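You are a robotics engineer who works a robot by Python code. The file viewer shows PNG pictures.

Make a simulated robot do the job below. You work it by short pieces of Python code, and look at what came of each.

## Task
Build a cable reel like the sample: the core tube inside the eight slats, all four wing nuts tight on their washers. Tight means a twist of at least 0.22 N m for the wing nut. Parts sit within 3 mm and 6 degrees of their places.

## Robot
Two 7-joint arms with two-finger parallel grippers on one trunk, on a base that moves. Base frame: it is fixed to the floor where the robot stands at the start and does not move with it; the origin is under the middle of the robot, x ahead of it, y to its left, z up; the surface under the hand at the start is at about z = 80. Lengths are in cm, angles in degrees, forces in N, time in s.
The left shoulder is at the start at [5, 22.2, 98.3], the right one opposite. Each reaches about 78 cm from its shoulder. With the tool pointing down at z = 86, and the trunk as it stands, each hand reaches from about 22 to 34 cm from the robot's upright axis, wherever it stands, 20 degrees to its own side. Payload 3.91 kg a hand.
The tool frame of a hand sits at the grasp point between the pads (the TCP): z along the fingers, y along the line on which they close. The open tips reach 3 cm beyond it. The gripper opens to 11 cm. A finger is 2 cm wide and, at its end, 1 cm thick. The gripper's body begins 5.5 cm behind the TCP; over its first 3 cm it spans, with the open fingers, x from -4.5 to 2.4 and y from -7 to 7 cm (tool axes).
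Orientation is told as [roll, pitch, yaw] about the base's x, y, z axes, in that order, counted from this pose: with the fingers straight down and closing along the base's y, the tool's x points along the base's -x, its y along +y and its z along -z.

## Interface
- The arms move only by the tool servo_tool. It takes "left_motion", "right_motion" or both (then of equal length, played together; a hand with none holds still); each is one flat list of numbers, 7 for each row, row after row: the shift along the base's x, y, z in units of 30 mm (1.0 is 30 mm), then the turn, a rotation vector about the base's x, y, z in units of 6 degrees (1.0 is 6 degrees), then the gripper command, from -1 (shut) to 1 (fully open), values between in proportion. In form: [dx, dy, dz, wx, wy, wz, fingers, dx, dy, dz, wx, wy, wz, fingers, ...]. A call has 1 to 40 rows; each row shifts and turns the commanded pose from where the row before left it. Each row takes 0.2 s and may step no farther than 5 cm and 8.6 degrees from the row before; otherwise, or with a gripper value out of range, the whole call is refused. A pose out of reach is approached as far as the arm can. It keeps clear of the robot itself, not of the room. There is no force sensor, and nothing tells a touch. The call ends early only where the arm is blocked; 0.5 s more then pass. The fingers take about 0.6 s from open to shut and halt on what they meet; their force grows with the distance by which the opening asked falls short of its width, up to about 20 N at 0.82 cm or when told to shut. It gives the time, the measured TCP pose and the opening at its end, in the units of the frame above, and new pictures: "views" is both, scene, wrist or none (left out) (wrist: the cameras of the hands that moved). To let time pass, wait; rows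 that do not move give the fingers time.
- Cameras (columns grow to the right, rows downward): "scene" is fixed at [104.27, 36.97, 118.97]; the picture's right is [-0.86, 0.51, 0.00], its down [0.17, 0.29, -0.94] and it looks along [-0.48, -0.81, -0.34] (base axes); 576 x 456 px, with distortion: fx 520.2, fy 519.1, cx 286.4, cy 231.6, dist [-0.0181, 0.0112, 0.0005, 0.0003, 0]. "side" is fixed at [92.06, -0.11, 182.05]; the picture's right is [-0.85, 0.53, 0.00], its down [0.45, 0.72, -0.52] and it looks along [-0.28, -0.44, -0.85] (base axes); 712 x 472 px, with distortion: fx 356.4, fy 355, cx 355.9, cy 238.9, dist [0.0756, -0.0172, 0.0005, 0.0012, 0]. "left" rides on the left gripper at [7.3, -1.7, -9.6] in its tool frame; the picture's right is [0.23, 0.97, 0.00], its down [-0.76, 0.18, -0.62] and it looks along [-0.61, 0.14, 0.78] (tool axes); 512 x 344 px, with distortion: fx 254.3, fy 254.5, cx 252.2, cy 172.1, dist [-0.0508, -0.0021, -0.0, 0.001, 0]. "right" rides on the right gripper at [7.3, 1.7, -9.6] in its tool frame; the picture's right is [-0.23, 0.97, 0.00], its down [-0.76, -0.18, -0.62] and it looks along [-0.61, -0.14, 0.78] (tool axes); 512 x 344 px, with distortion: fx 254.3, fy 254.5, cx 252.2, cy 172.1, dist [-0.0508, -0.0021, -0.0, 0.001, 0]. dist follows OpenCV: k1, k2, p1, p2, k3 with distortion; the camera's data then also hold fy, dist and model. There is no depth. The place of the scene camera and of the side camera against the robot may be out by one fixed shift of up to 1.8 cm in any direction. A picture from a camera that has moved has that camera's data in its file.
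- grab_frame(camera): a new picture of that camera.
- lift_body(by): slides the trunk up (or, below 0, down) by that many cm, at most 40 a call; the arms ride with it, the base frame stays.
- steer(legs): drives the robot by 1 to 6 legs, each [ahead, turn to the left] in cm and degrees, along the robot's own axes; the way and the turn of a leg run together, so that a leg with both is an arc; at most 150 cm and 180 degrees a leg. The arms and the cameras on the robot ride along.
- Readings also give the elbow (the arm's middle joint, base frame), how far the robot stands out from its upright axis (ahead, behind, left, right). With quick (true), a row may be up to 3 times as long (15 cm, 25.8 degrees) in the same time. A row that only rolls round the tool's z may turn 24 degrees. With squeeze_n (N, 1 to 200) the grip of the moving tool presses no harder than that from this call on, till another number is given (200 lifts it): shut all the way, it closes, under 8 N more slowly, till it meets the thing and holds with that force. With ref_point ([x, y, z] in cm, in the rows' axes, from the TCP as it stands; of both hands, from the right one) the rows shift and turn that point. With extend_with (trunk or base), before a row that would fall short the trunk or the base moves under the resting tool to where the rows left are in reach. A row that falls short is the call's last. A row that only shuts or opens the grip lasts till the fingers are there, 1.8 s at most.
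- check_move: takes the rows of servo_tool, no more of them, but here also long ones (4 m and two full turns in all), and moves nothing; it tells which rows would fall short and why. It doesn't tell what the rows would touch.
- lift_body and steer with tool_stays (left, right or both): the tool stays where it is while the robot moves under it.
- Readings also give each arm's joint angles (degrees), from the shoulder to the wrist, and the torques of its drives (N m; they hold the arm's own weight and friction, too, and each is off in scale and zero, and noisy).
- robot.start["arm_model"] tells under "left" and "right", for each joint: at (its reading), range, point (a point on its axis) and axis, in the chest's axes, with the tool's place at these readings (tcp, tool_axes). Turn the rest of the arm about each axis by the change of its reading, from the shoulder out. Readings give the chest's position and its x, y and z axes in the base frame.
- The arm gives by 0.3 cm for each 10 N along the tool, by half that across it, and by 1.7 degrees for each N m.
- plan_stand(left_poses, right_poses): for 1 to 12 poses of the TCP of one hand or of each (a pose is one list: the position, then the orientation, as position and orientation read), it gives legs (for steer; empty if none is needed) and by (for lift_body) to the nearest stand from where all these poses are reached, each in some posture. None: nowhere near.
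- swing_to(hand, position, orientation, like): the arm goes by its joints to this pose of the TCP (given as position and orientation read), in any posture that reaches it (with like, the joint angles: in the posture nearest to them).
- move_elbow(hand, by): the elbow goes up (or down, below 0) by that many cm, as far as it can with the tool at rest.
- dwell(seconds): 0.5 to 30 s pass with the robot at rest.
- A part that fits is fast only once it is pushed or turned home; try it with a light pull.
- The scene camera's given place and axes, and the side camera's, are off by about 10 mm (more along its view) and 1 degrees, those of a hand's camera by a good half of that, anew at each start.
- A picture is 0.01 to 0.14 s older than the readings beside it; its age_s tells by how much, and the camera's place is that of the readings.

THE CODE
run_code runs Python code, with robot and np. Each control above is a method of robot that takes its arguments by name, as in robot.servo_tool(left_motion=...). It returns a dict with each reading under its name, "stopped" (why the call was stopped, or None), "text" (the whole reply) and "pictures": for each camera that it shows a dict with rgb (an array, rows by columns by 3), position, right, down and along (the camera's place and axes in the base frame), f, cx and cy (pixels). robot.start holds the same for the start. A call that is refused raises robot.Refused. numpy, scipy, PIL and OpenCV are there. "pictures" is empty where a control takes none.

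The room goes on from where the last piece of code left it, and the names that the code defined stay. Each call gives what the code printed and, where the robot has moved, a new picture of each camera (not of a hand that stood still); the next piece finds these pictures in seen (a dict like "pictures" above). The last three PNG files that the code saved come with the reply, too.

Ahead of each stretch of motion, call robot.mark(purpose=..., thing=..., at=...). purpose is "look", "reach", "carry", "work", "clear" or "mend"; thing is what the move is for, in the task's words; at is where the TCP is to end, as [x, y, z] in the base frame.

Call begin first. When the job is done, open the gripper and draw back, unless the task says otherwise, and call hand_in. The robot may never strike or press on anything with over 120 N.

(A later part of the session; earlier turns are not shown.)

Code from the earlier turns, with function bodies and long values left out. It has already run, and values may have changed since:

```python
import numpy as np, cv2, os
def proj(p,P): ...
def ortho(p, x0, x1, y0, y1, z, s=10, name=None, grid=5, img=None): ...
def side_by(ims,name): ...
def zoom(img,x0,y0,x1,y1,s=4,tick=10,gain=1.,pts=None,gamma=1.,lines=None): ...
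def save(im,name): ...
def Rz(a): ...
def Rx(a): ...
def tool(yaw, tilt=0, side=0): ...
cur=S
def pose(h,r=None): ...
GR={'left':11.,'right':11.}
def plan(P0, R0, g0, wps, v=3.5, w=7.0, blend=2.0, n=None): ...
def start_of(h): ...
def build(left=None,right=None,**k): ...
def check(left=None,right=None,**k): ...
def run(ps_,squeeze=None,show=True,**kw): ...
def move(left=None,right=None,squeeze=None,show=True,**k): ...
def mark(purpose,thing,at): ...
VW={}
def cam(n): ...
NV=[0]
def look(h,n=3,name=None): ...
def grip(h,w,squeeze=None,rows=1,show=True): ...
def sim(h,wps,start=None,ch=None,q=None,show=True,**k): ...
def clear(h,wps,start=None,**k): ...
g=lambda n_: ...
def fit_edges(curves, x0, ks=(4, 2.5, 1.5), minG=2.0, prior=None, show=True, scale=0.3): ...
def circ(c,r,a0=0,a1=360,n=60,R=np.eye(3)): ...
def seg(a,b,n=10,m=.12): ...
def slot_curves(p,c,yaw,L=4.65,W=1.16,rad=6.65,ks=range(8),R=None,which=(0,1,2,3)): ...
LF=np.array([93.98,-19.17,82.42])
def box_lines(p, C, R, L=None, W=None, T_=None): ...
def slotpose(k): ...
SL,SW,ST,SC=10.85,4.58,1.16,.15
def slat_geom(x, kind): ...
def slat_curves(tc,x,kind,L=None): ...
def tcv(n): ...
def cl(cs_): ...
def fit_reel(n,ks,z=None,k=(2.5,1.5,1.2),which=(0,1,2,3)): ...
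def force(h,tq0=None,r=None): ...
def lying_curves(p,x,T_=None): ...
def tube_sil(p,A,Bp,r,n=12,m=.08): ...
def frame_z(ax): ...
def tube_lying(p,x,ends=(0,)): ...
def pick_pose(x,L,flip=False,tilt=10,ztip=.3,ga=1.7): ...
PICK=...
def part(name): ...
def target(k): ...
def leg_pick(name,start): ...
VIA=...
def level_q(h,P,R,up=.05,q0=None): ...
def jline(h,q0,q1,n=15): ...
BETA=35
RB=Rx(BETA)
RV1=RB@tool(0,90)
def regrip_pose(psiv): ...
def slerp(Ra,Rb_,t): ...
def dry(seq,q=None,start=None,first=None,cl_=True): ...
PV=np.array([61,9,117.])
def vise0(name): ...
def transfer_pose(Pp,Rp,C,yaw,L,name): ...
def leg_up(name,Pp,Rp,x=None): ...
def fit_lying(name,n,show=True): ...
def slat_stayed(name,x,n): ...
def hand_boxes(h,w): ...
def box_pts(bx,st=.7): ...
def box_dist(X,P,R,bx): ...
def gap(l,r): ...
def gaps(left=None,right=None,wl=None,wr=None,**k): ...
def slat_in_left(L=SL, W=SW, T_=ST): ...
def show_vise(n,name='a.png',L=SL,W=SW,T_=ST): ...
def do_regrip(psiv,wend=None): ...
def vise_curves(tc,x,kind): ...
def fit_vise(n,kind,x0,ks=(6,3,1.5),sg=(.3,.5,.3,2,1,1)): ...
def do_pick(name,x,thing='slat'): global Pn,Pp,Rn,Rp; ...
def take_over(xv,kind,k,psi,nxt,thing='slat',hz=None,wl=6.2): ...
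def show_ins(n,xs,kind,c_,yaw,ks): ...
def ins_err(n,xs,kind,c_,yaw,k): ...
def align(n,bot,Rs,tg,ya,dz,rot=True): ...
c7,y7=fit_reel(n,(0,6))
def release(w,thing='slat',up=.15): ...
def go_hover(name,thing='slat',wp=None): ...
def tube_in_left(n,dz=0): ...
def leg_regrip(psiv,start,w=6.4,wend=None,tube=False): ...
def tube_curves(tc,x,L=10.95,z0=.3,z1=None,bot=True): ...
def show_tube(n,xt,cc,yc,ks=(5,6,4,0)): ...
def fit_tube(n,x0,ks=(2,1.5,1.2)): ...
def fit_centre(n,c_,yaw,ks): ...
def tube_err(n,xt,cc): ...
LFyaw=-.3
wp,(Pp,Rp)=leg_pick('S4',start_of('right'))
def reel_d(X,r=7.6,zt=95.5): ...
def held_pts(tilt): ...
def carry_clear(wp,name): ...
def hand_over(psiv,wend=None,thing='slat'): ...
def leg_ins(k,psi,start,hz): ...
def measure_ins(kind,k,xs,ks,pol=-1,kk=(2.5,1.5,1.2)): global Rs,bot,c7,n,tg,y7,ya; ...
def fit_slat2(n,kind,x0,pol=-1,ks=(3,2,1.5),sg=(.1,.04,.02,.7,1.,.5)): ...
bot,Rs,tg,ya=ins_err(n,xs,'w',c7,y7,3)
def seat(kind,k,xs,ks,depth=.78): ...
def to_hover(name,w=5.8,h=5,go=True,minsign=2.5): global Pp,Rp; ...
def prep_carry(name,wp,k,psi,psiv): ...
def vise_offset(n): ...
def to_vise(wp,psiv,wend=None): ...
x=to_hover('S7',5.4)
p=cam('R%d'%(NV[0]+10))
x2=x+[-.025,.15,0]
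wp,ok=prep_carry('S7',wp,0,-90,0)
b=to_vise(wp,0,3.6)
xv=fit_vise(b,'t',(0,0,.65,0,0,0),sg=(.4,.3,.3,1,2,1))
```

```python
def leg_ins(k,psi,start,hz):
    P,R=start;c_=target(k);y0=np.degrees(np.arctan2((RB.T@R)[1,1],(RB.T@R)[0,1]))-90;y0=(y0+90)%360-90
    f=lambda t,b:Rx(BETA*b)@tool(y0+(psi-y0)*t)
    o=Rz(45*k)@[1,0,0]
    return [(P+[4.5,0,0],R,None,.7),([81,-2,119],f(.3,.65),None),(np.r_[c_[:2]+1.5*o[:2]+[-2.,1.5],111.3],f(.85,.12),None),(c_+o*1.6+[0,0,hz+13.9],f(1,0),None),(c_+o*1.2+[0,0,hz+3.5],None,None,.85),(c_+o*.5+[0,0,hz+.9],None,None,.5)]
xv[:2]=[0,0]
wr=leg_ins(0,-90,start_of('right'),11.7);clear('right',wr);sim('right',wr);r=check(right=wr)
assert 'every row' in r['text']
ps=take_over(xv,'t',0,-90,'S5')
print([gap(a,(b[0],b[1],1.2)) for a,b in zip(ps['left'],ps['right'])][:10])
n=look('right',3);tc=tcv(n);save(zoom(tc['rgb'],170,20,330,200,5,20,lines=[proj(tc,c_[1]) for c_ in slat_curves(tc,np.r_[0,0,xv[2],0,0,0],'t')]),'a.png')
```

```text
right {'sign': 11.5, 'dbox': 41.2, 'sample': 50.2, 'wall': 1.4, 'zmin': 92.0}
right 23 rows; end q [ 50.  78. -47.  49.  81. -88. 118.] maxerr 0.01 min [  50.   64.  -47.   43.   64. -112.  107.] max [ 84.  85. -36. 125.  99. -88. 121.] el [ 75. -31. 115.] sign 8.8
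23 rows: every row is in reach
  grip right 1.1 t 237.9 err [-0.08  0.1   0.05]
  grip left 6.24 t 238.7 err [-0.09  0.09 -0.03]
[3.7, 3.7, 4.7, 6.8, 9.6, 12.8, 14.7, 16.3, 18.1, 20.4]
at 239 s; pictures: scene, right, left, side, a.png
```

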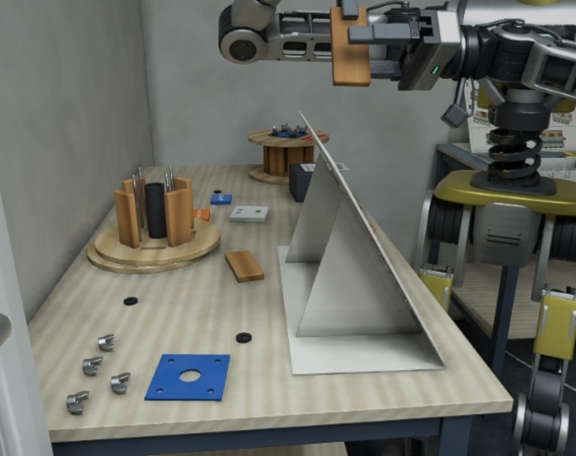

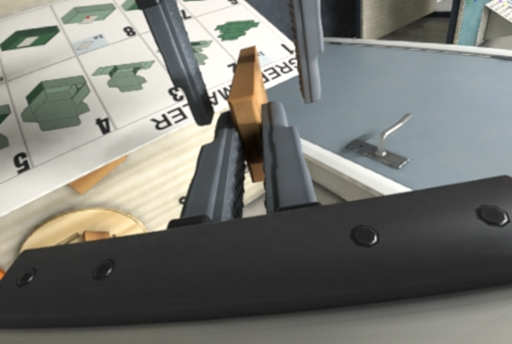

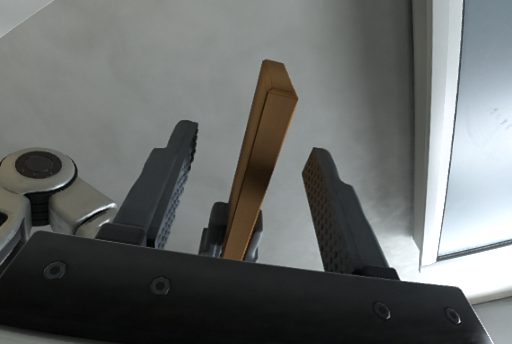

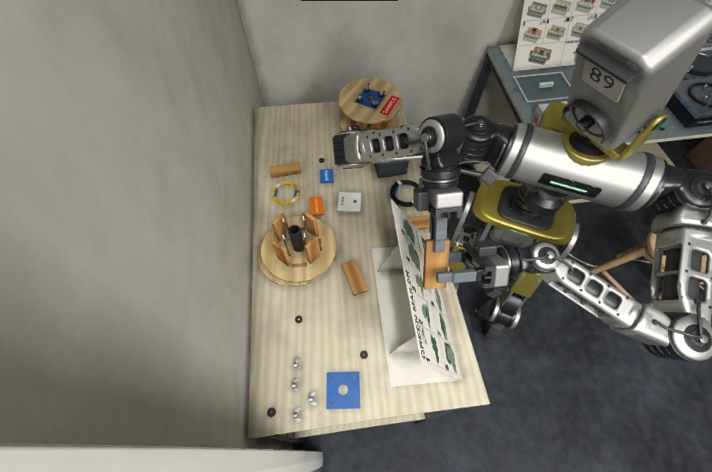

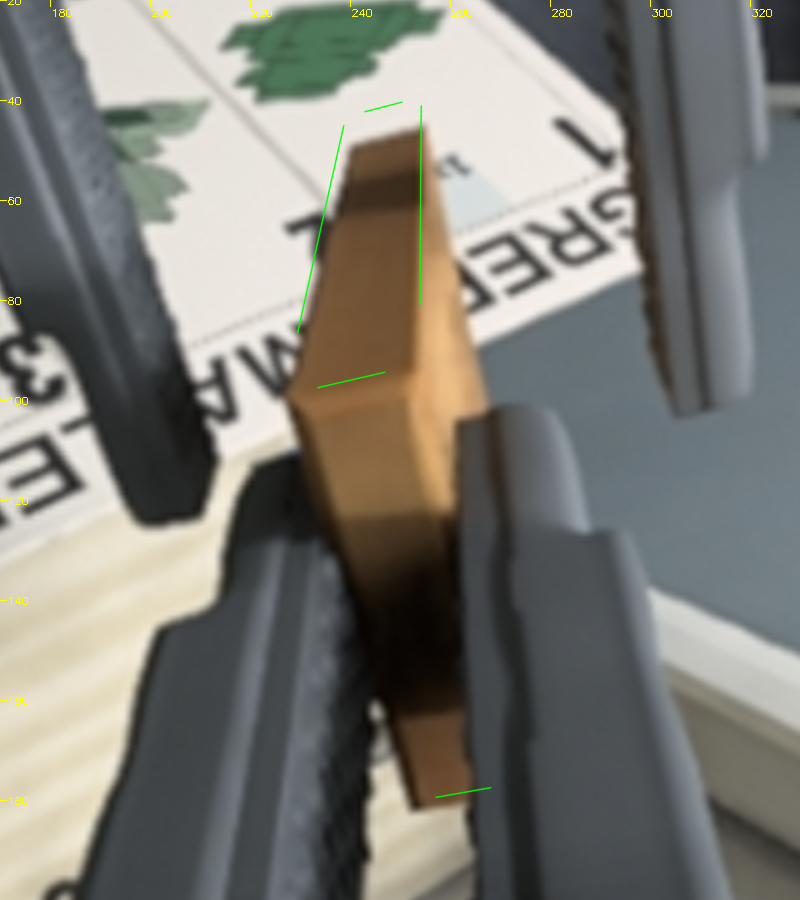

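```python
def t_curves(tc,x,foot=True):
    t,Rm,hx,hy=slat_geom(x,'t');f=lambda a,b,c:t+Rm@[a,b,c];L=SL
    cs_=[(tc,*seg(f(hx,-hy,.6),f(hx,-hy,L-SC),16,.05)),(tc,*seg(f(hx,hy,.6),f(hx,hy,L-SC),16,.05))]
    if foot:
        cs_+=[(tc,*seg(f(hx,-hy,L-SC),f(hx,hy,L-SC),8,.2)),(tc,*seg(f(hx,hy,L-SC),f(-hx+.8,hy,L-SC),14,.08))]
    cs_+=[(tc,*seg(f(-hx,-hy,SC),f(-hx,.1,SC),6,.2)),(tc,*seg(f(hx,-hy,SC),f(hx,hy,SC),6,.2)),(tc,*seg(f(-1.3,-hy,SC),f(-hx,-hy,SC),5,.15))]
    return cs_
def fit_t(n,x0,ks=(5,2.5,1.5),sg=(.3,.04,.2,.7,2.,.7),foot=True,show=True):
    tc=tcv(n);x0=np.array(x0,float)
    x=fit_edges(lambda x:t_curves(tc,x,foot),x0,ks,prior=lambda y:(y-x0)/np.array(sg)*1.5)
    if show: save(zoom(tc['rgb'],170,20,330,200,5,20,lines=[proj(tc,c_[1]) for c_ in t_curves(tc,x)]),'a.png')
    return x
print(SC)
xs=fit_t(n,[-.05,0,.87,0,-1.5,0])
a=look('left',3);pl=cam(a);P,R=pose('right');t,Rm,hx,hy=slat_geom(xs,'t')
C=[P+R@(t+Rm@[a_*hx,b_*hy,c_]) for a_ in(-1,1) for b_ in(-1,1) for c_ in(0,SL)]
ls=[proj(pl,np.linspace(C[i],C[j],8)) for i in range(8) for j in range(i) if bin(i^j).count('1')==1]
save(zoom(pl['rgb'],180,40,340,270,4,20,lines=ls),'b.png')
```

```text
0.15
  fit [-0.111 -0.043  0.936 -0.096 -1.722 -0.389] n 71 med px 0.09
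at 239 s; pictures: a.png, b.png
```

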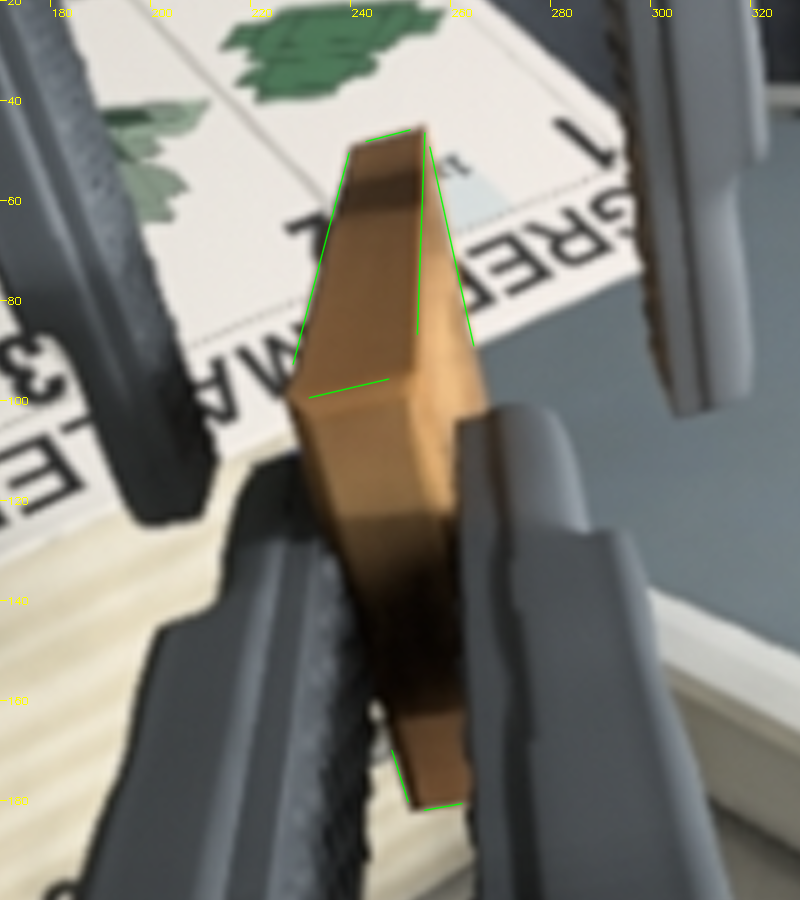

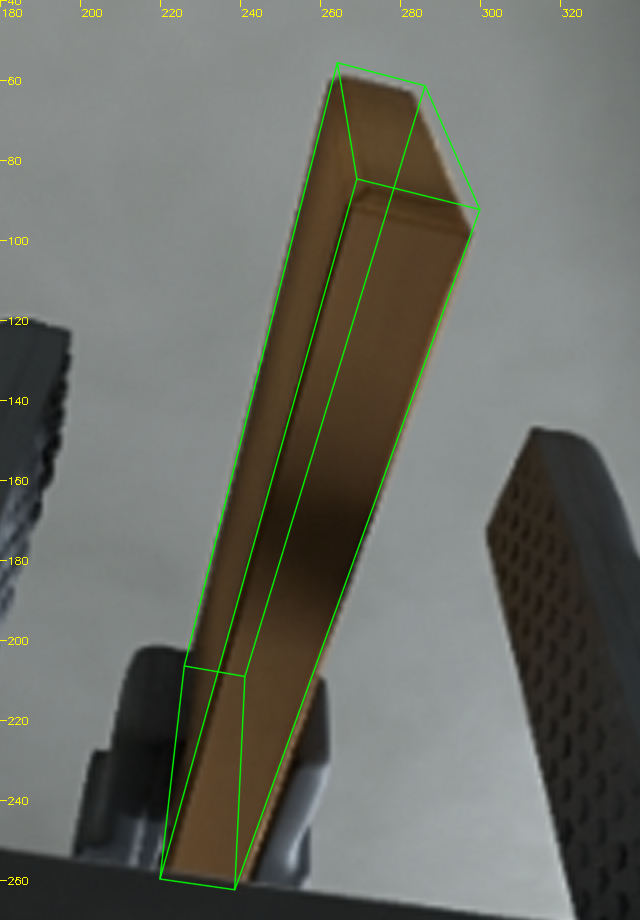

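```python
def leg_ins_t(k,psi,start,xs,off=1.3,off2=.45):
    P,R=start;c_=target(k);y0=np.degrees(np.arctan2((RB.T@R)[1,1],(RB.T@R)[0,1]))-90;y0=(y0+90)%360-90
    f=lambda t,b:Rx(BETA*b)@tool(y0+(psi-y0)*t)
    o=Rz(45*k)@[1,0,0];t,Rm,_,_=slat_geom(xs,'t');Rh=tool(psi+LFyaw)@Rm.T;ft=Rh@(t+Rm@[0,0,SL]);g=lambda r,z:c_+o*r+[0,0,z]-ft
    return [(P+[4.5,0,0],R,None,.7),([81,-2,119],f(.3,.65),None),(g(off,17.5)+[-1.8,1.5,0],f(.87,.1),None),(g(off,13.9),Rh,None),(g(off,3.5),None,None,.85),(g(off2,.9),None,None,.5)]
def with_left(wr,nxt):
    ps=build(right=wr);n_=len(ps['right'])
    if nxt:
        pl=plan(PV,RV1,GR['left'],[(PV,vise0(nxt),None)],w=8.5)
        pl=[(PV,RV1,GR['left'])]*4+pl;pl+=[pl[-1]]*(n_-len(pl));ps['left']=pl[:n_]
    return ps
def held_t_clear(ps,xs,k):
    # least gap between the held slat/fingers and the standing slats and rods
    t,Rm,hx,hy=slat_geom(xs,'t');H=np.vstack([t+box_pts(np.array([[[-hx,-hy,0],[hx,hy,SL]]]),.3)@Rm.T,box_pts(hand_boxes('right',1.15),.4)])
    X=np.vstack([P+H@R.T for P,R,g in ps['right'][-14:]]);o=[]
    for j in FILLED:
        c_,a_=slotpose(j);o.append(round(box_dist(X,c_,Rz(a_),np.array([[[-ST/2,-SW/2,0],[ST/2,SW/2,10.35]]])),2))
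    for j in(1,3,5,7):
        c_=LF+Rz(LFyaw+45*j)@[4.2,0,0];o.append(round(float(np.hypot(np.maximum(np.linalg.norm(X[:,:2]-c_[:2],axis=1)-.3,0),np.maximum(X[:,2]-95.4,0)).min()),2))
    print('gaps slats/rods',o);return min(o)
FILLED=[1,3,5,7];LF[:2]=[93.85,-19.2]
wr=leg_ins_t(0,-90,start_of('right'),xs,off=.8);ps=with_left(wr,'S5')
clear('right',wr);sim('right',wr);r=check(right=wr);held_t_clear(ps,xs,0)
```

```text
right {'sign': 11.5, 'dbox': 41.2, 'sample': 50.2, 'wall': 2.0, 'zmin': 92.0}
right 23 rows; end q [ 51.  79. -48.  49.  84. -87. 119.] maxerr 0.01 min [  51.   64.  -48.   47.   67. -113.  109.] max [ 84.  85. -35. 125.  99. -87. 121.] el [ 75. -31. 115.] sign 8.8
23 rows: every row is in reach
gaps slats/rods [0.66, 8.99, 9.06, 0.67, 2.32, 6.15, 6.0, 2.46]
at 239 s; pictures: scene, side
```

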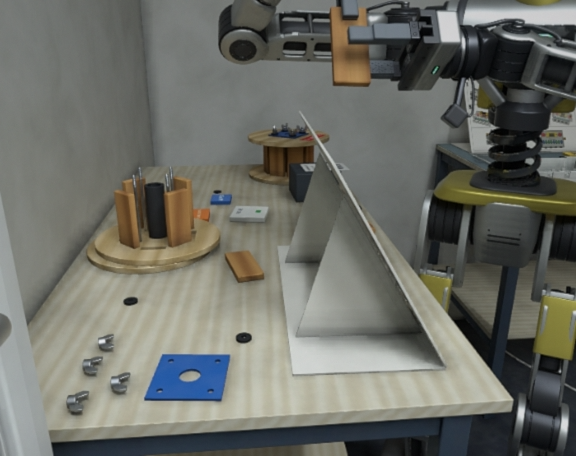

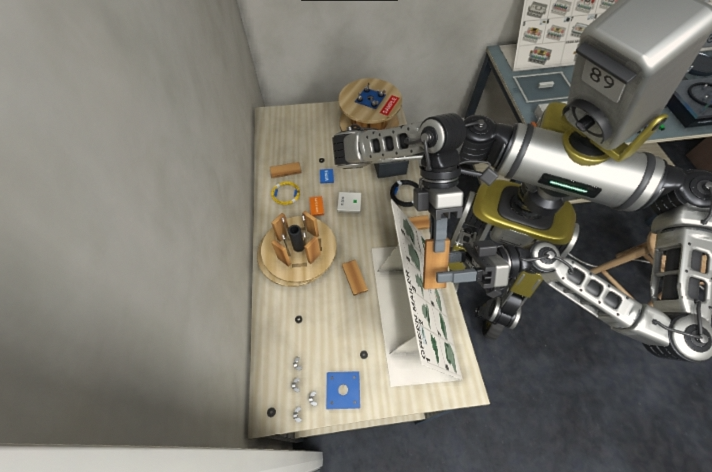

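```python
def go_above(k,psi,xs,nxt,off):
    wr=leg_ins_t(k,psi,start_of('right'),xs,off=off);w1=wr[:4]+[(wr[3][0]-[0,0,2.2],None,None,.7)]
    ps=with_left(w1,nxt);mark('carry','slat',wr[-1][0]);run(ps);return wr[4:]
def look_t(k,xs,ks,foot=True,kk=(2,1.5,1.2),z=None):
    global n,bot,Rs,tg,ya,c7,y7
    n=look('right',3);xs=fit_t(n,xs,kk,sg=(.05,.02,.02,.3,.7,.3),foot=foot,show=False);c7,y7=fit_reel(n,ks)
    p=cam(n);tc=tcv(n)
    ls=[proj(tc,c__[1]) for c__ in t_curves(tc,xs)]+[proj(p,c__[1]) for c__ in slot_curves(p,c7,y7,4.62,1.23,6.6,ks)]
    side_by([zoom(p['rgb'],130,0,370,200,4,20,lines=ls,gamma=.8),zoom(p['rgb'],210,10,300,120,7,20,gamma=.7)],'a.png')
    bot,Rs,tg,ya=ins_err(n,xs,'t',c7,y7,k);return xs
rest=go_above(0,-90,xs,'S5',.8)
xs2=look_t(0,xs,(0,6))
```

```text
r at [101.24 -19.25 105.89] err [-0.06 -0.1   0.05] [0.1 0.3 0. ] w 1.1 q [68.9, 76.6, -42.4, 46.8, 69.2, -105.4, 116.0] el [ 75.2 -29.5 117.6]
  l at [ 60.95   9.07 116.99] err [-0.05  0.07 -0.01] [ 0.1  0.  -0.3] w 6.24 q [101.2, 9.3, -104.3, 113.7, -11.3, -44.4, -2.3] el [ 19.9  26.6 124.7]
  t 243.0 rows 19 chest z 119.36
  fit [-0.108 -0.037  0.935 -0.053 -1.571 -0.157] n 76 med px 0.11
  fit [ 93.708 -19.369  -0.589] n 29 med px 0.15
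  bottom-slot: radial,tangential,z [ 0.821  0.163 11.753] yaw err 0.1 axis lean [ 0.33 -0.24]
at 243 s; pictures: scene, right, left, side, a.png
```

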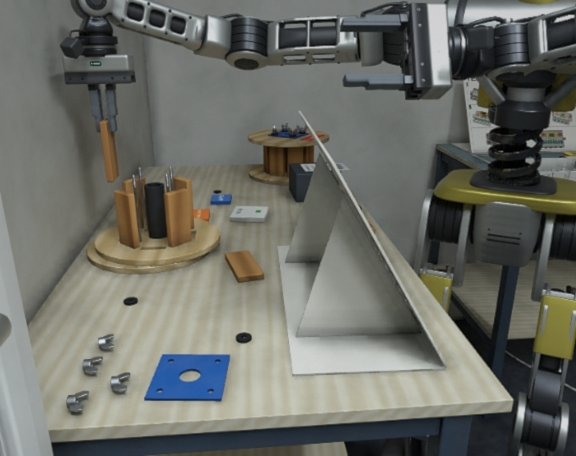

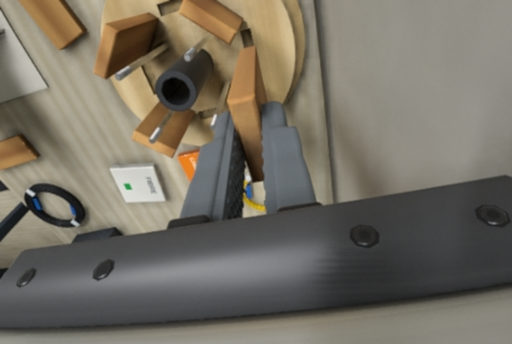

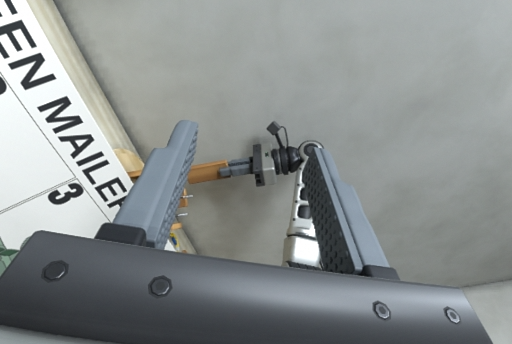

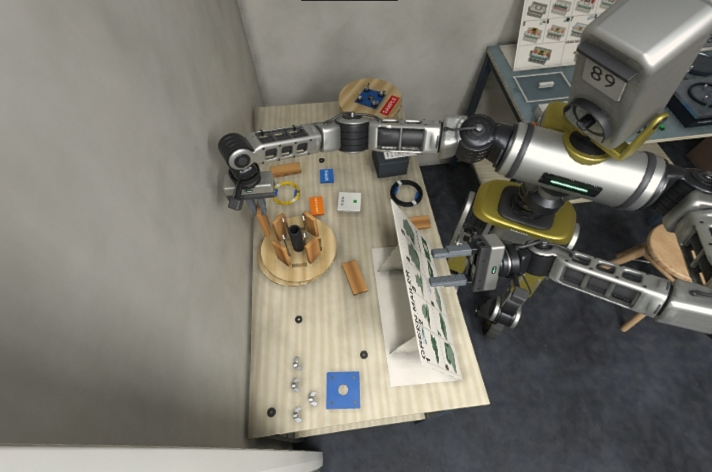

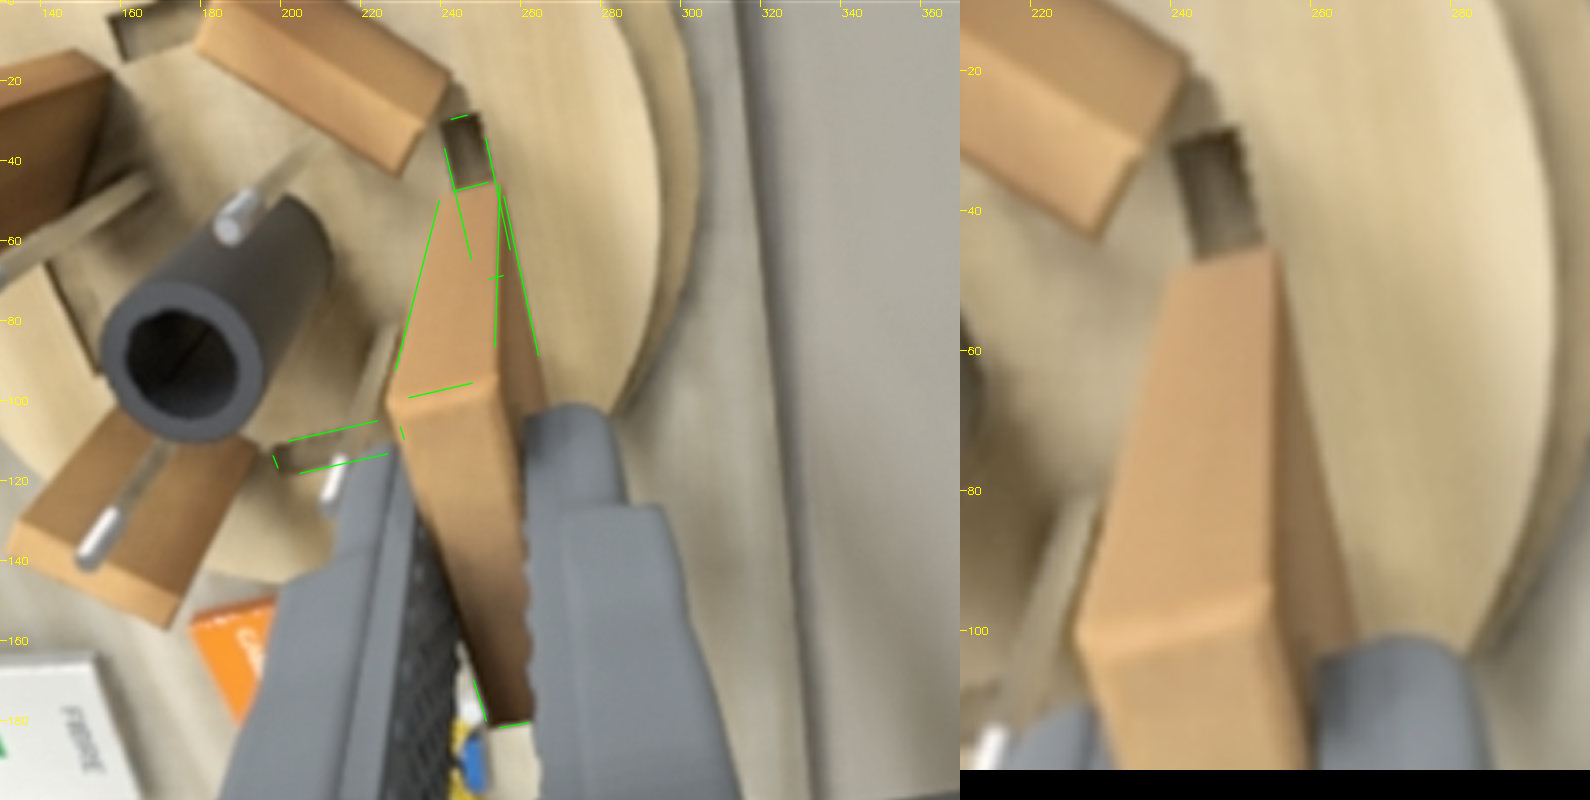

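```python
xs=xs2
Pd,Rd=align(n,bot,Rs,tg+Rz(0)@[.12,0,0],ya,.7,rot=False)
P0=start_of('right')[0]
mark('carry','slat',Pd)
move(right=[(np.r_[P0[0],Pd[1],P0[2]-2],Rd,None,.7),(np.r_[P0[0]-.1,Pd[1],Pd[2]+3],Rd,None,.8),(Pd,Rd,None,.4)])
xs2=look_t(0,xs,(0,),foot=False)
```

```text
r at [100.61 -19.46  94.76] err [ 0.01 -0.15 -0.02] [-0.   0.2 -0. ] w 1.1 q [49.8, 79.7, -49.9, 50.5, 86.3, -85.5, 119.0] el [ 74.4 -31.8 115.8]
  t 245.0 rows 8 chest z 119.32
  fit [-0.103 -0.045  0.936  0.097 -2.055 -0.189] n 51 med px 0.11
  fit [ 93.846 -19.184  -1.324] n 17 med px 0.1
  bottom-slot: radial,tangential,z [ 0.041 -0.263  0.624] yaw err 0.83 axis lean [0.39 0.35]
at 245 s; pictures: scene, right, side, a.png
```

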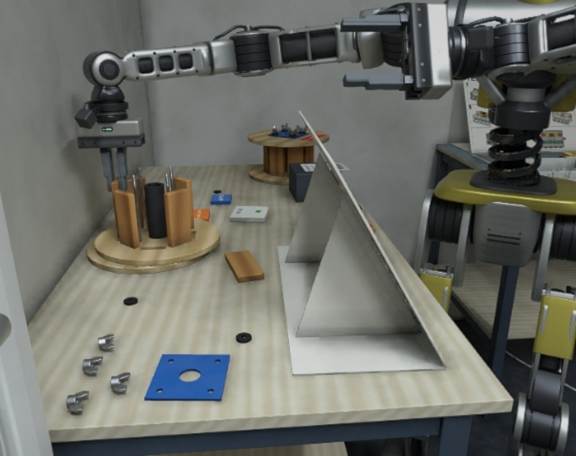

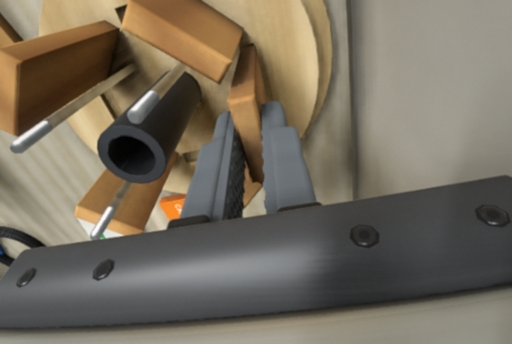

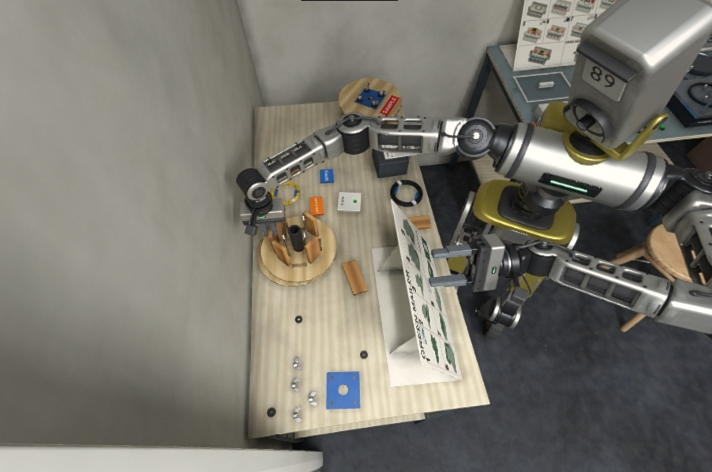

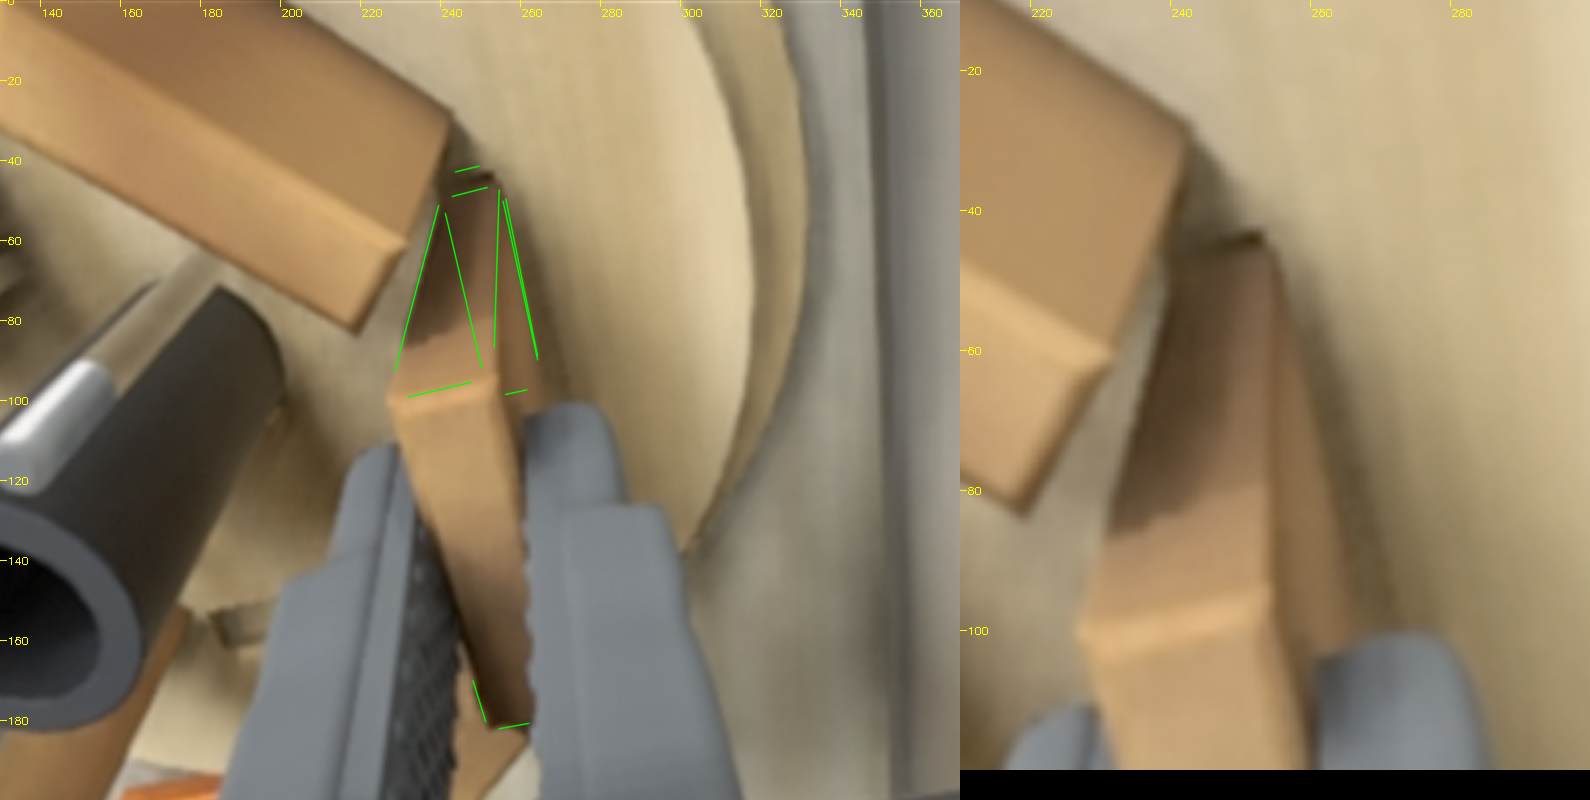

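```python
def fit_reel_t(n,k,psi,x0=None,rr=None,ks=(3,1.5,1.2),arc=(-35,40),extra=(),show=True,yaw=None):
    p=cam(n);x0=np.array(x0 if x0 is not None else [LF[0],LF[1],LFyaw,11.93]);sg=np.array([.4,.4,.15,.003 if rr else .2])
    if rr: x0[3]=rr
    near=np.sign((p['position']-target(k))@(Rz(45*k)@[0,1,0]))
    def cv_(x):
        C=np.array([x[0],x[1],LF[2]]);Rk=Rz(x[2]+45*k);f=lambda a,b:C+Rk@[6.6+a,b*near,0]
        cs=[(p,*seg(f(-.1,2.31),f(.55,2.31),8,.1)),(p,*circ(C,x[3],45*k+arc[0],45*k+arc[1],24))]
        for j in extra: cs+=slot_curves(p,C,x[2],4.62,1.23,6.6,(j,))
        return cs
    x=fit_edges(cv_,x0,ks,prior=lambda y:(y-x0)/sg)
    if show: save(zoom(p['rgb'],130,0,370,200,5,20,gamma=.8,lines=[proj(p,c_[1]) for c_ in cv_(x)]+[proj(p,c_[1]) for c_ in slot_curves(p,np.r_[x[:2],LF[2]],x[2],4.62,1.23,6.6,range(0,8,2))]+[proj(p,circ(np.r_[x[:2],LF[2]],1.87,0,360,30)[0])]),'b.png')
    return x
# rim radius from earlier pictures in which several slots showed
names=[k_ for k_ in VW if k_.startswith('R')][-22:]
for nm in names:
    v=VW[nm]
    if abs(v['P'][2]-95)<1.5 and np.linalg.norm(v['P'][:2]-LF[:2])<1:
        p=cam(nm);c_,y_=fit_reel(nm,(5,4,3,0));r_=fit_edges(lambda x:[(p,*circ(c_,x[0],140,200,24))],[11.95],(3,1.5));print(nm,r_)
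xr=fit_reel_t(n,0,-90,x0=[93.85,-19.4,-.4,11.93])
```

```text
fit [ 93.816 -19.058  -0.336] n 61 med px 0.14
  fit [11.969] n 21 med px 0.16
R53 [11.9688528]
  fit [ 93.795 -19.084  -0.286] n 62 med px 0.15
  fit [11.981] n 21 med px 0.19
R54 [11.98125223]
  fit [ 93.768 -19.419  -0.418  11.943] n 30 med px 0.09
at 245 s; pictures: b.png
```

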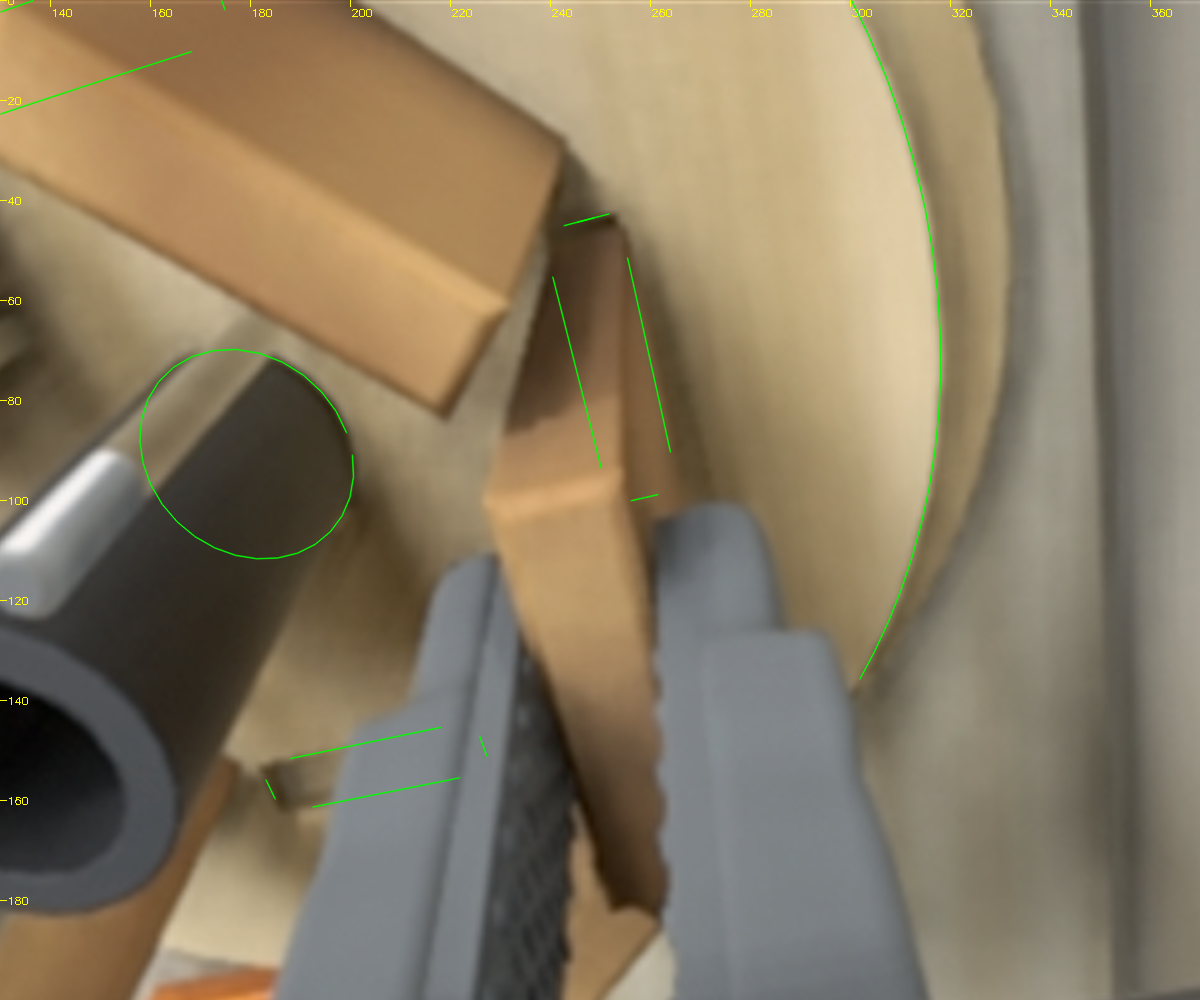

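```python
c7=np.r_[xr[:2],LF[2]];y7=xr[2]
bot,Rs,tg,ya=ins_err(n,xs,'t',c7,y7,0)
def seat_t(k,xs,psi,depth=.8,arc=(-35,40)):
    global n
    tq0=np.array(cur['right_joint torques'])
    Pd,Rd=align(n,bot,Rs,tg,ya,.2,rot=False)
    mark('work','slat',Pd-[0,0,1.])
    move(right=[(Pd,Rd,None,.08),(Pd-[0,0,.2+depth],Rd,None,.1)],blend=1)
    print(force('right',tq0)[0])
    n=look('right',3);x=fit_reel_t(n,k,psi,x0=[c7[0],c7[1],y7,11.95],ks=(1.5,1.2),arc=arc)
    return ins_err(n,xs,'t',np.r_[x[:2],LF[2]],x[2],k)[0][2]-LF[2]
d=seat_t(0,xs,-90)
```

```text
bottom-slot: radial,tangential,z [ 0.148 -0.045  0.625] yaw err -0.11 axis lean [ 0.25 -0.14]
  r at [100.48 -19.43  93.53] err [ 0.03 -0.17  0.17] [0.1 0.2 0. ] w 1.1 q [47.9, 79.4, -50.2, 50.4, 87.4, -83.5, 119.0] el [ 74.5 -31.9 115.8]
  t 246.4 rows 6 chest z 119.33
[-1.1 -0.4  4.7]
  fit [ 93.818 -19.43   -0.392  11.892] n 28 med px 0.11
  bottom-slot: radial,tangential,z [-0.03   0.009 -0.606] yaw err -0.13 axis lean [ 0.25 -0.22]
at 246 s; pictures: scene, right, side, b.png
```

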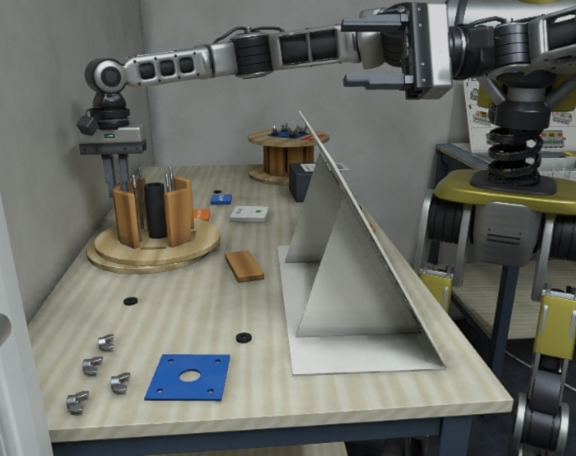

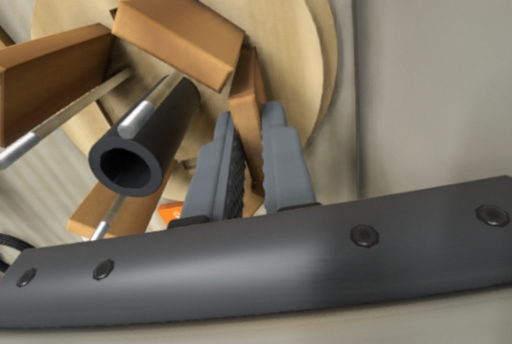

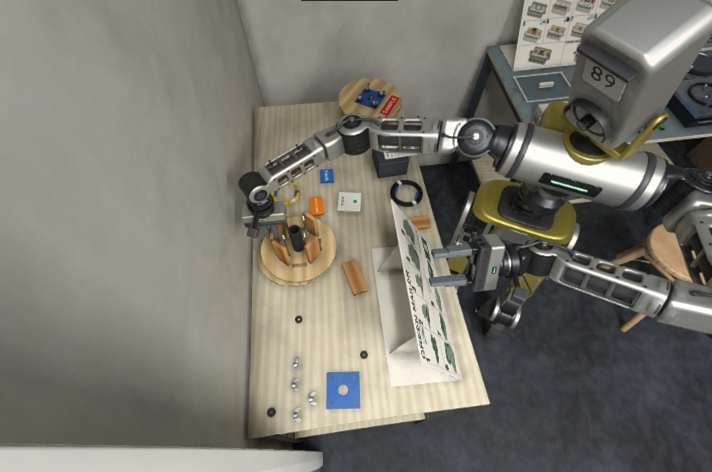

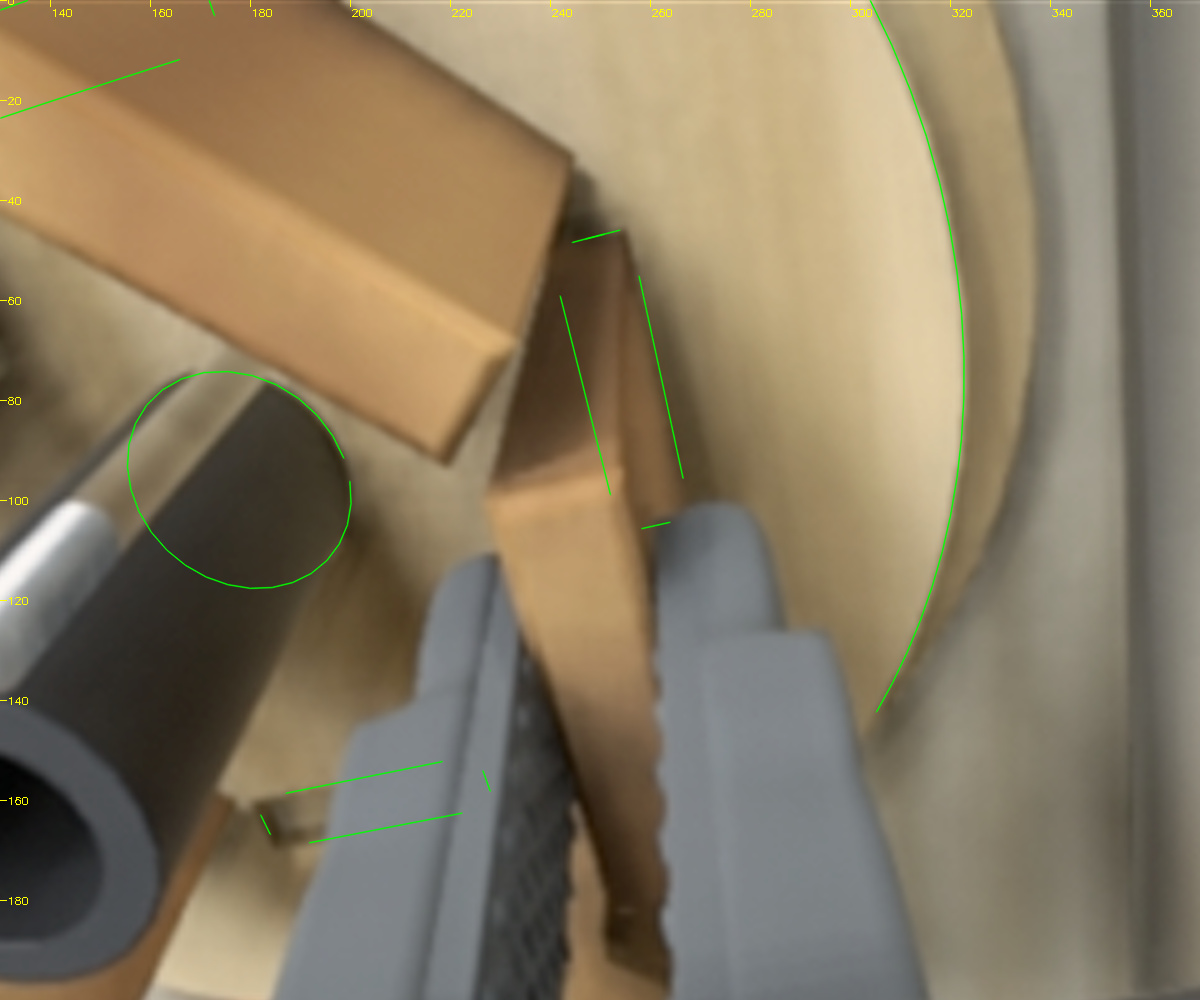

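```python
FILLED.append(0)
release(2.8,up=.15)
wp=to_hover('S5',5.8,go=False)
```

```text
grip right 2.79 t 247.7 err [ 0.   -0.08  0.05]
right {'sign': 20.4, 'dbox': 16.3, 'sample': 13.3, 'wall': 2.9, 'zmin': 85.1}
right 25 rows; end q [  99.  120. -135.   52.  121.  -39.  -24.] maxerr 0.01 min [  45.   80. -135.   51.   84.  -93.  -24.] max [ 99. 124. -48.  87. 121. -39. 120.] el [ 62. -47. 116.] sign 10.6
24 rows: every row is in reach
reel 1.5
at 248 s; pictures: scene, right, side
```

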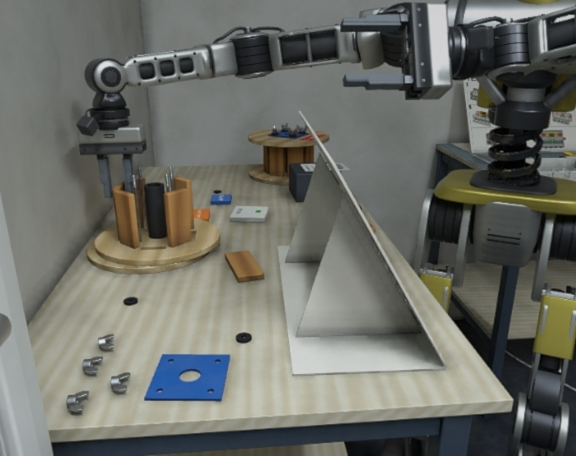

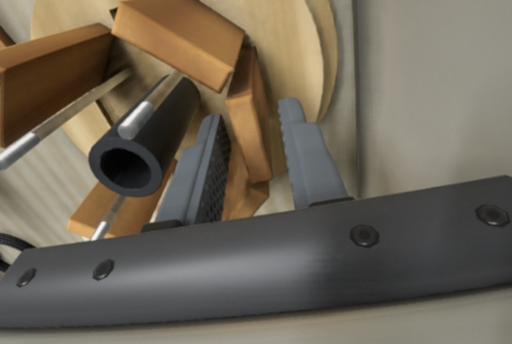

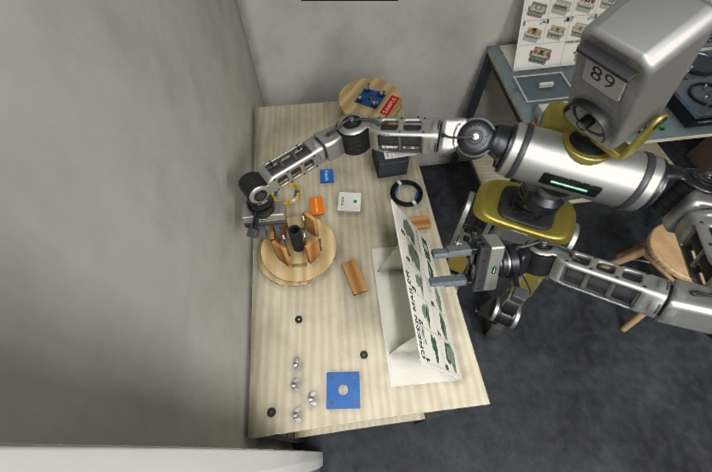

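```python
x=to_hover('S5',5.8)
```

```text
right {'sign': 20.4, 'dbox': 16.3, 'sample': 13.3, 'wall': 2.9, 'zmin': 85.1}
right 25 rows; end q [  99.  120. -135.   52.  121.  -39.  -24.] maxerr 0.01 min [  45.   80. -135.   51.   84.  -93.  -24.] max [ 99. 124. -48.  87. 121. -39. 120.] el [ 62. -47. 116.] sign 10.6
24 rows: every row is in reach
reel 1.5
  r at [ 92.84 -53.85  88.19] err [ 0.02  0.17 -0.12] [ 0.1  0.1 -0. ] w 5.8 q [88.1, 123.2, -122.0, 59.3, 117.0, -43.1, -19.1] el [ 61.2 -48.5 118.8]
  t 253.2 rows 24 chest z 119.43
sign 18.6
  fit [ 97.274 -53.684   6.726] n 41 med px 0.28
[ 97.4777339  -53.57700834   5.39585572] -> [ 97.27 -53.68   6.73]
at 253 s; pictures: scene, right, side, a.png
```

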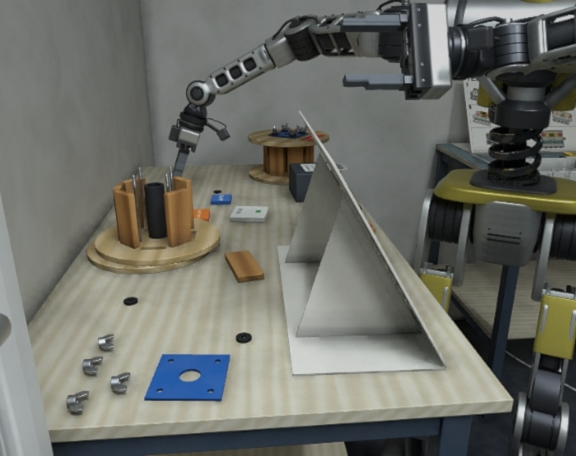

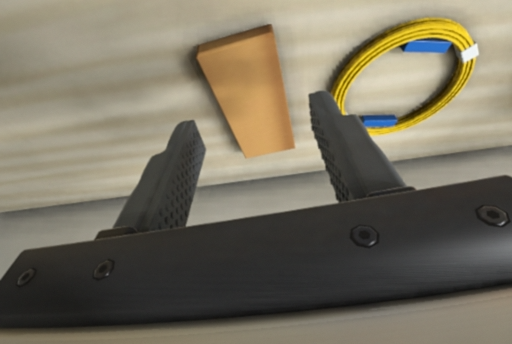

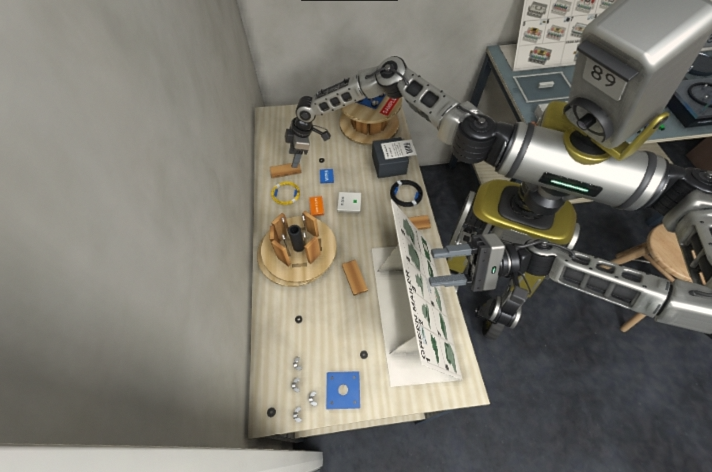

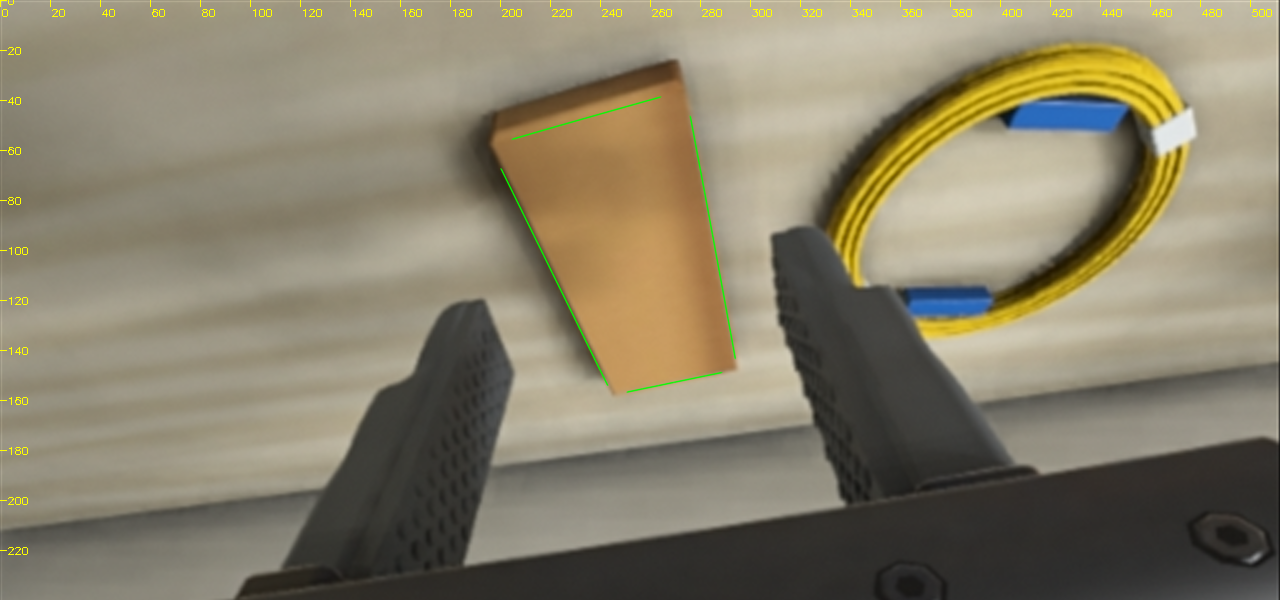

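```python
def do_pick(name,x,thing='slat'):
    global Pp,Rp,Pn,Rn
    x_,L,zc,zt=part(name);flip,tilt=PICK[name];Pp,Rp=pick_pose(x,L,flip,tilt,zt)
    e=pose('right')[0]-start_of('right')[0];e[2]=min(e[2],0)
    mark('reach',thing,Pp);move(right=[(Pp-e,Rp,None,.7)])
    n=look('right',1);ok=slat_stayed(name,x,n)
    if not ok: raise RuntimeError('moved?')
    w=grip('right',0,squeeze=200)
    if abs(w-(3.7 if name=='tube' else 4.5))>.25: raise RuntimeError('width')
    Pp,Rp=pose('right');x=np.array(x,float);yv=Rp[:,1];x[:2]-=yv[:2]*((np.r_[x[:2],zc]-Pp)@yv)
    wp,(Pn,Rn)=leg_up(name,Pp,Rp,x)
    return wp
wp=do_pick('S5',x)
wp,ok=prep_carry('S5',wp,2,0,0);print(ok)
```

```text
r at [ 92.76 -54.28  83.27] err [ 0.16  0.12 -0.15] [ 0.  -0.3 -0.3] w 5.8 q [102.1, 121.5, -134.5, 51.2, 117.8, -41.0, -25.7] el [ 62.1 -47.8 115.2]
  t 254.6 rows 5 chest z 119.43
  side edges [(0.4, 23.2), (-1.0, 14.1)]
  grip right 4.53 t 255.5 err [ 0.11  0.14 -0.16]
right {'sign': 7.0, 'dbox': 14.7, 'sample': 11.8, 'wall': 14.4, 'zmin': 80.9}
right 28 rows; end q [ 61.  90. -31. 142.  95. -68.  27.] maxerr 0.01 min [  53.   90. -132.   53.   95.  -82.  -25.] max [100. 132. -31. 142. 118. -42.  27.] el [ 73. -36. 120.] sign 14.1
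right 16 rows; end q [  84.   63.  -36.  126.   98. -101.  122.] maxerr 0.02 min [  62.   63.  -36.  126.   97. -104.   29.] max [ 86.  90. -24. 142. 103. -69. 122.] el [ 76. -23. 119.] sign 8.9
right 20 rows; end q [ 49.  82. -53.  75.  86. -84.  51.] maxerr 0.01 min [  49.   64.  -53.   74.   81. -111.   51.] max [ 83.  82. -34. 125. 100. -84. 121.] el [ 74. -33. 117.] sign 8.9
[11.7, 9.2, 7.0, 4.5, 3.7, 3.7, 3.7, 3.3]
held {'reel': 2.1, 'sign': 7.1, 'dbox': 24.0, 'sample': 23.1, 'wall': 6.6}
28 rows: every row is in reach
True
at 256 s; pictures: scene, right, side
```

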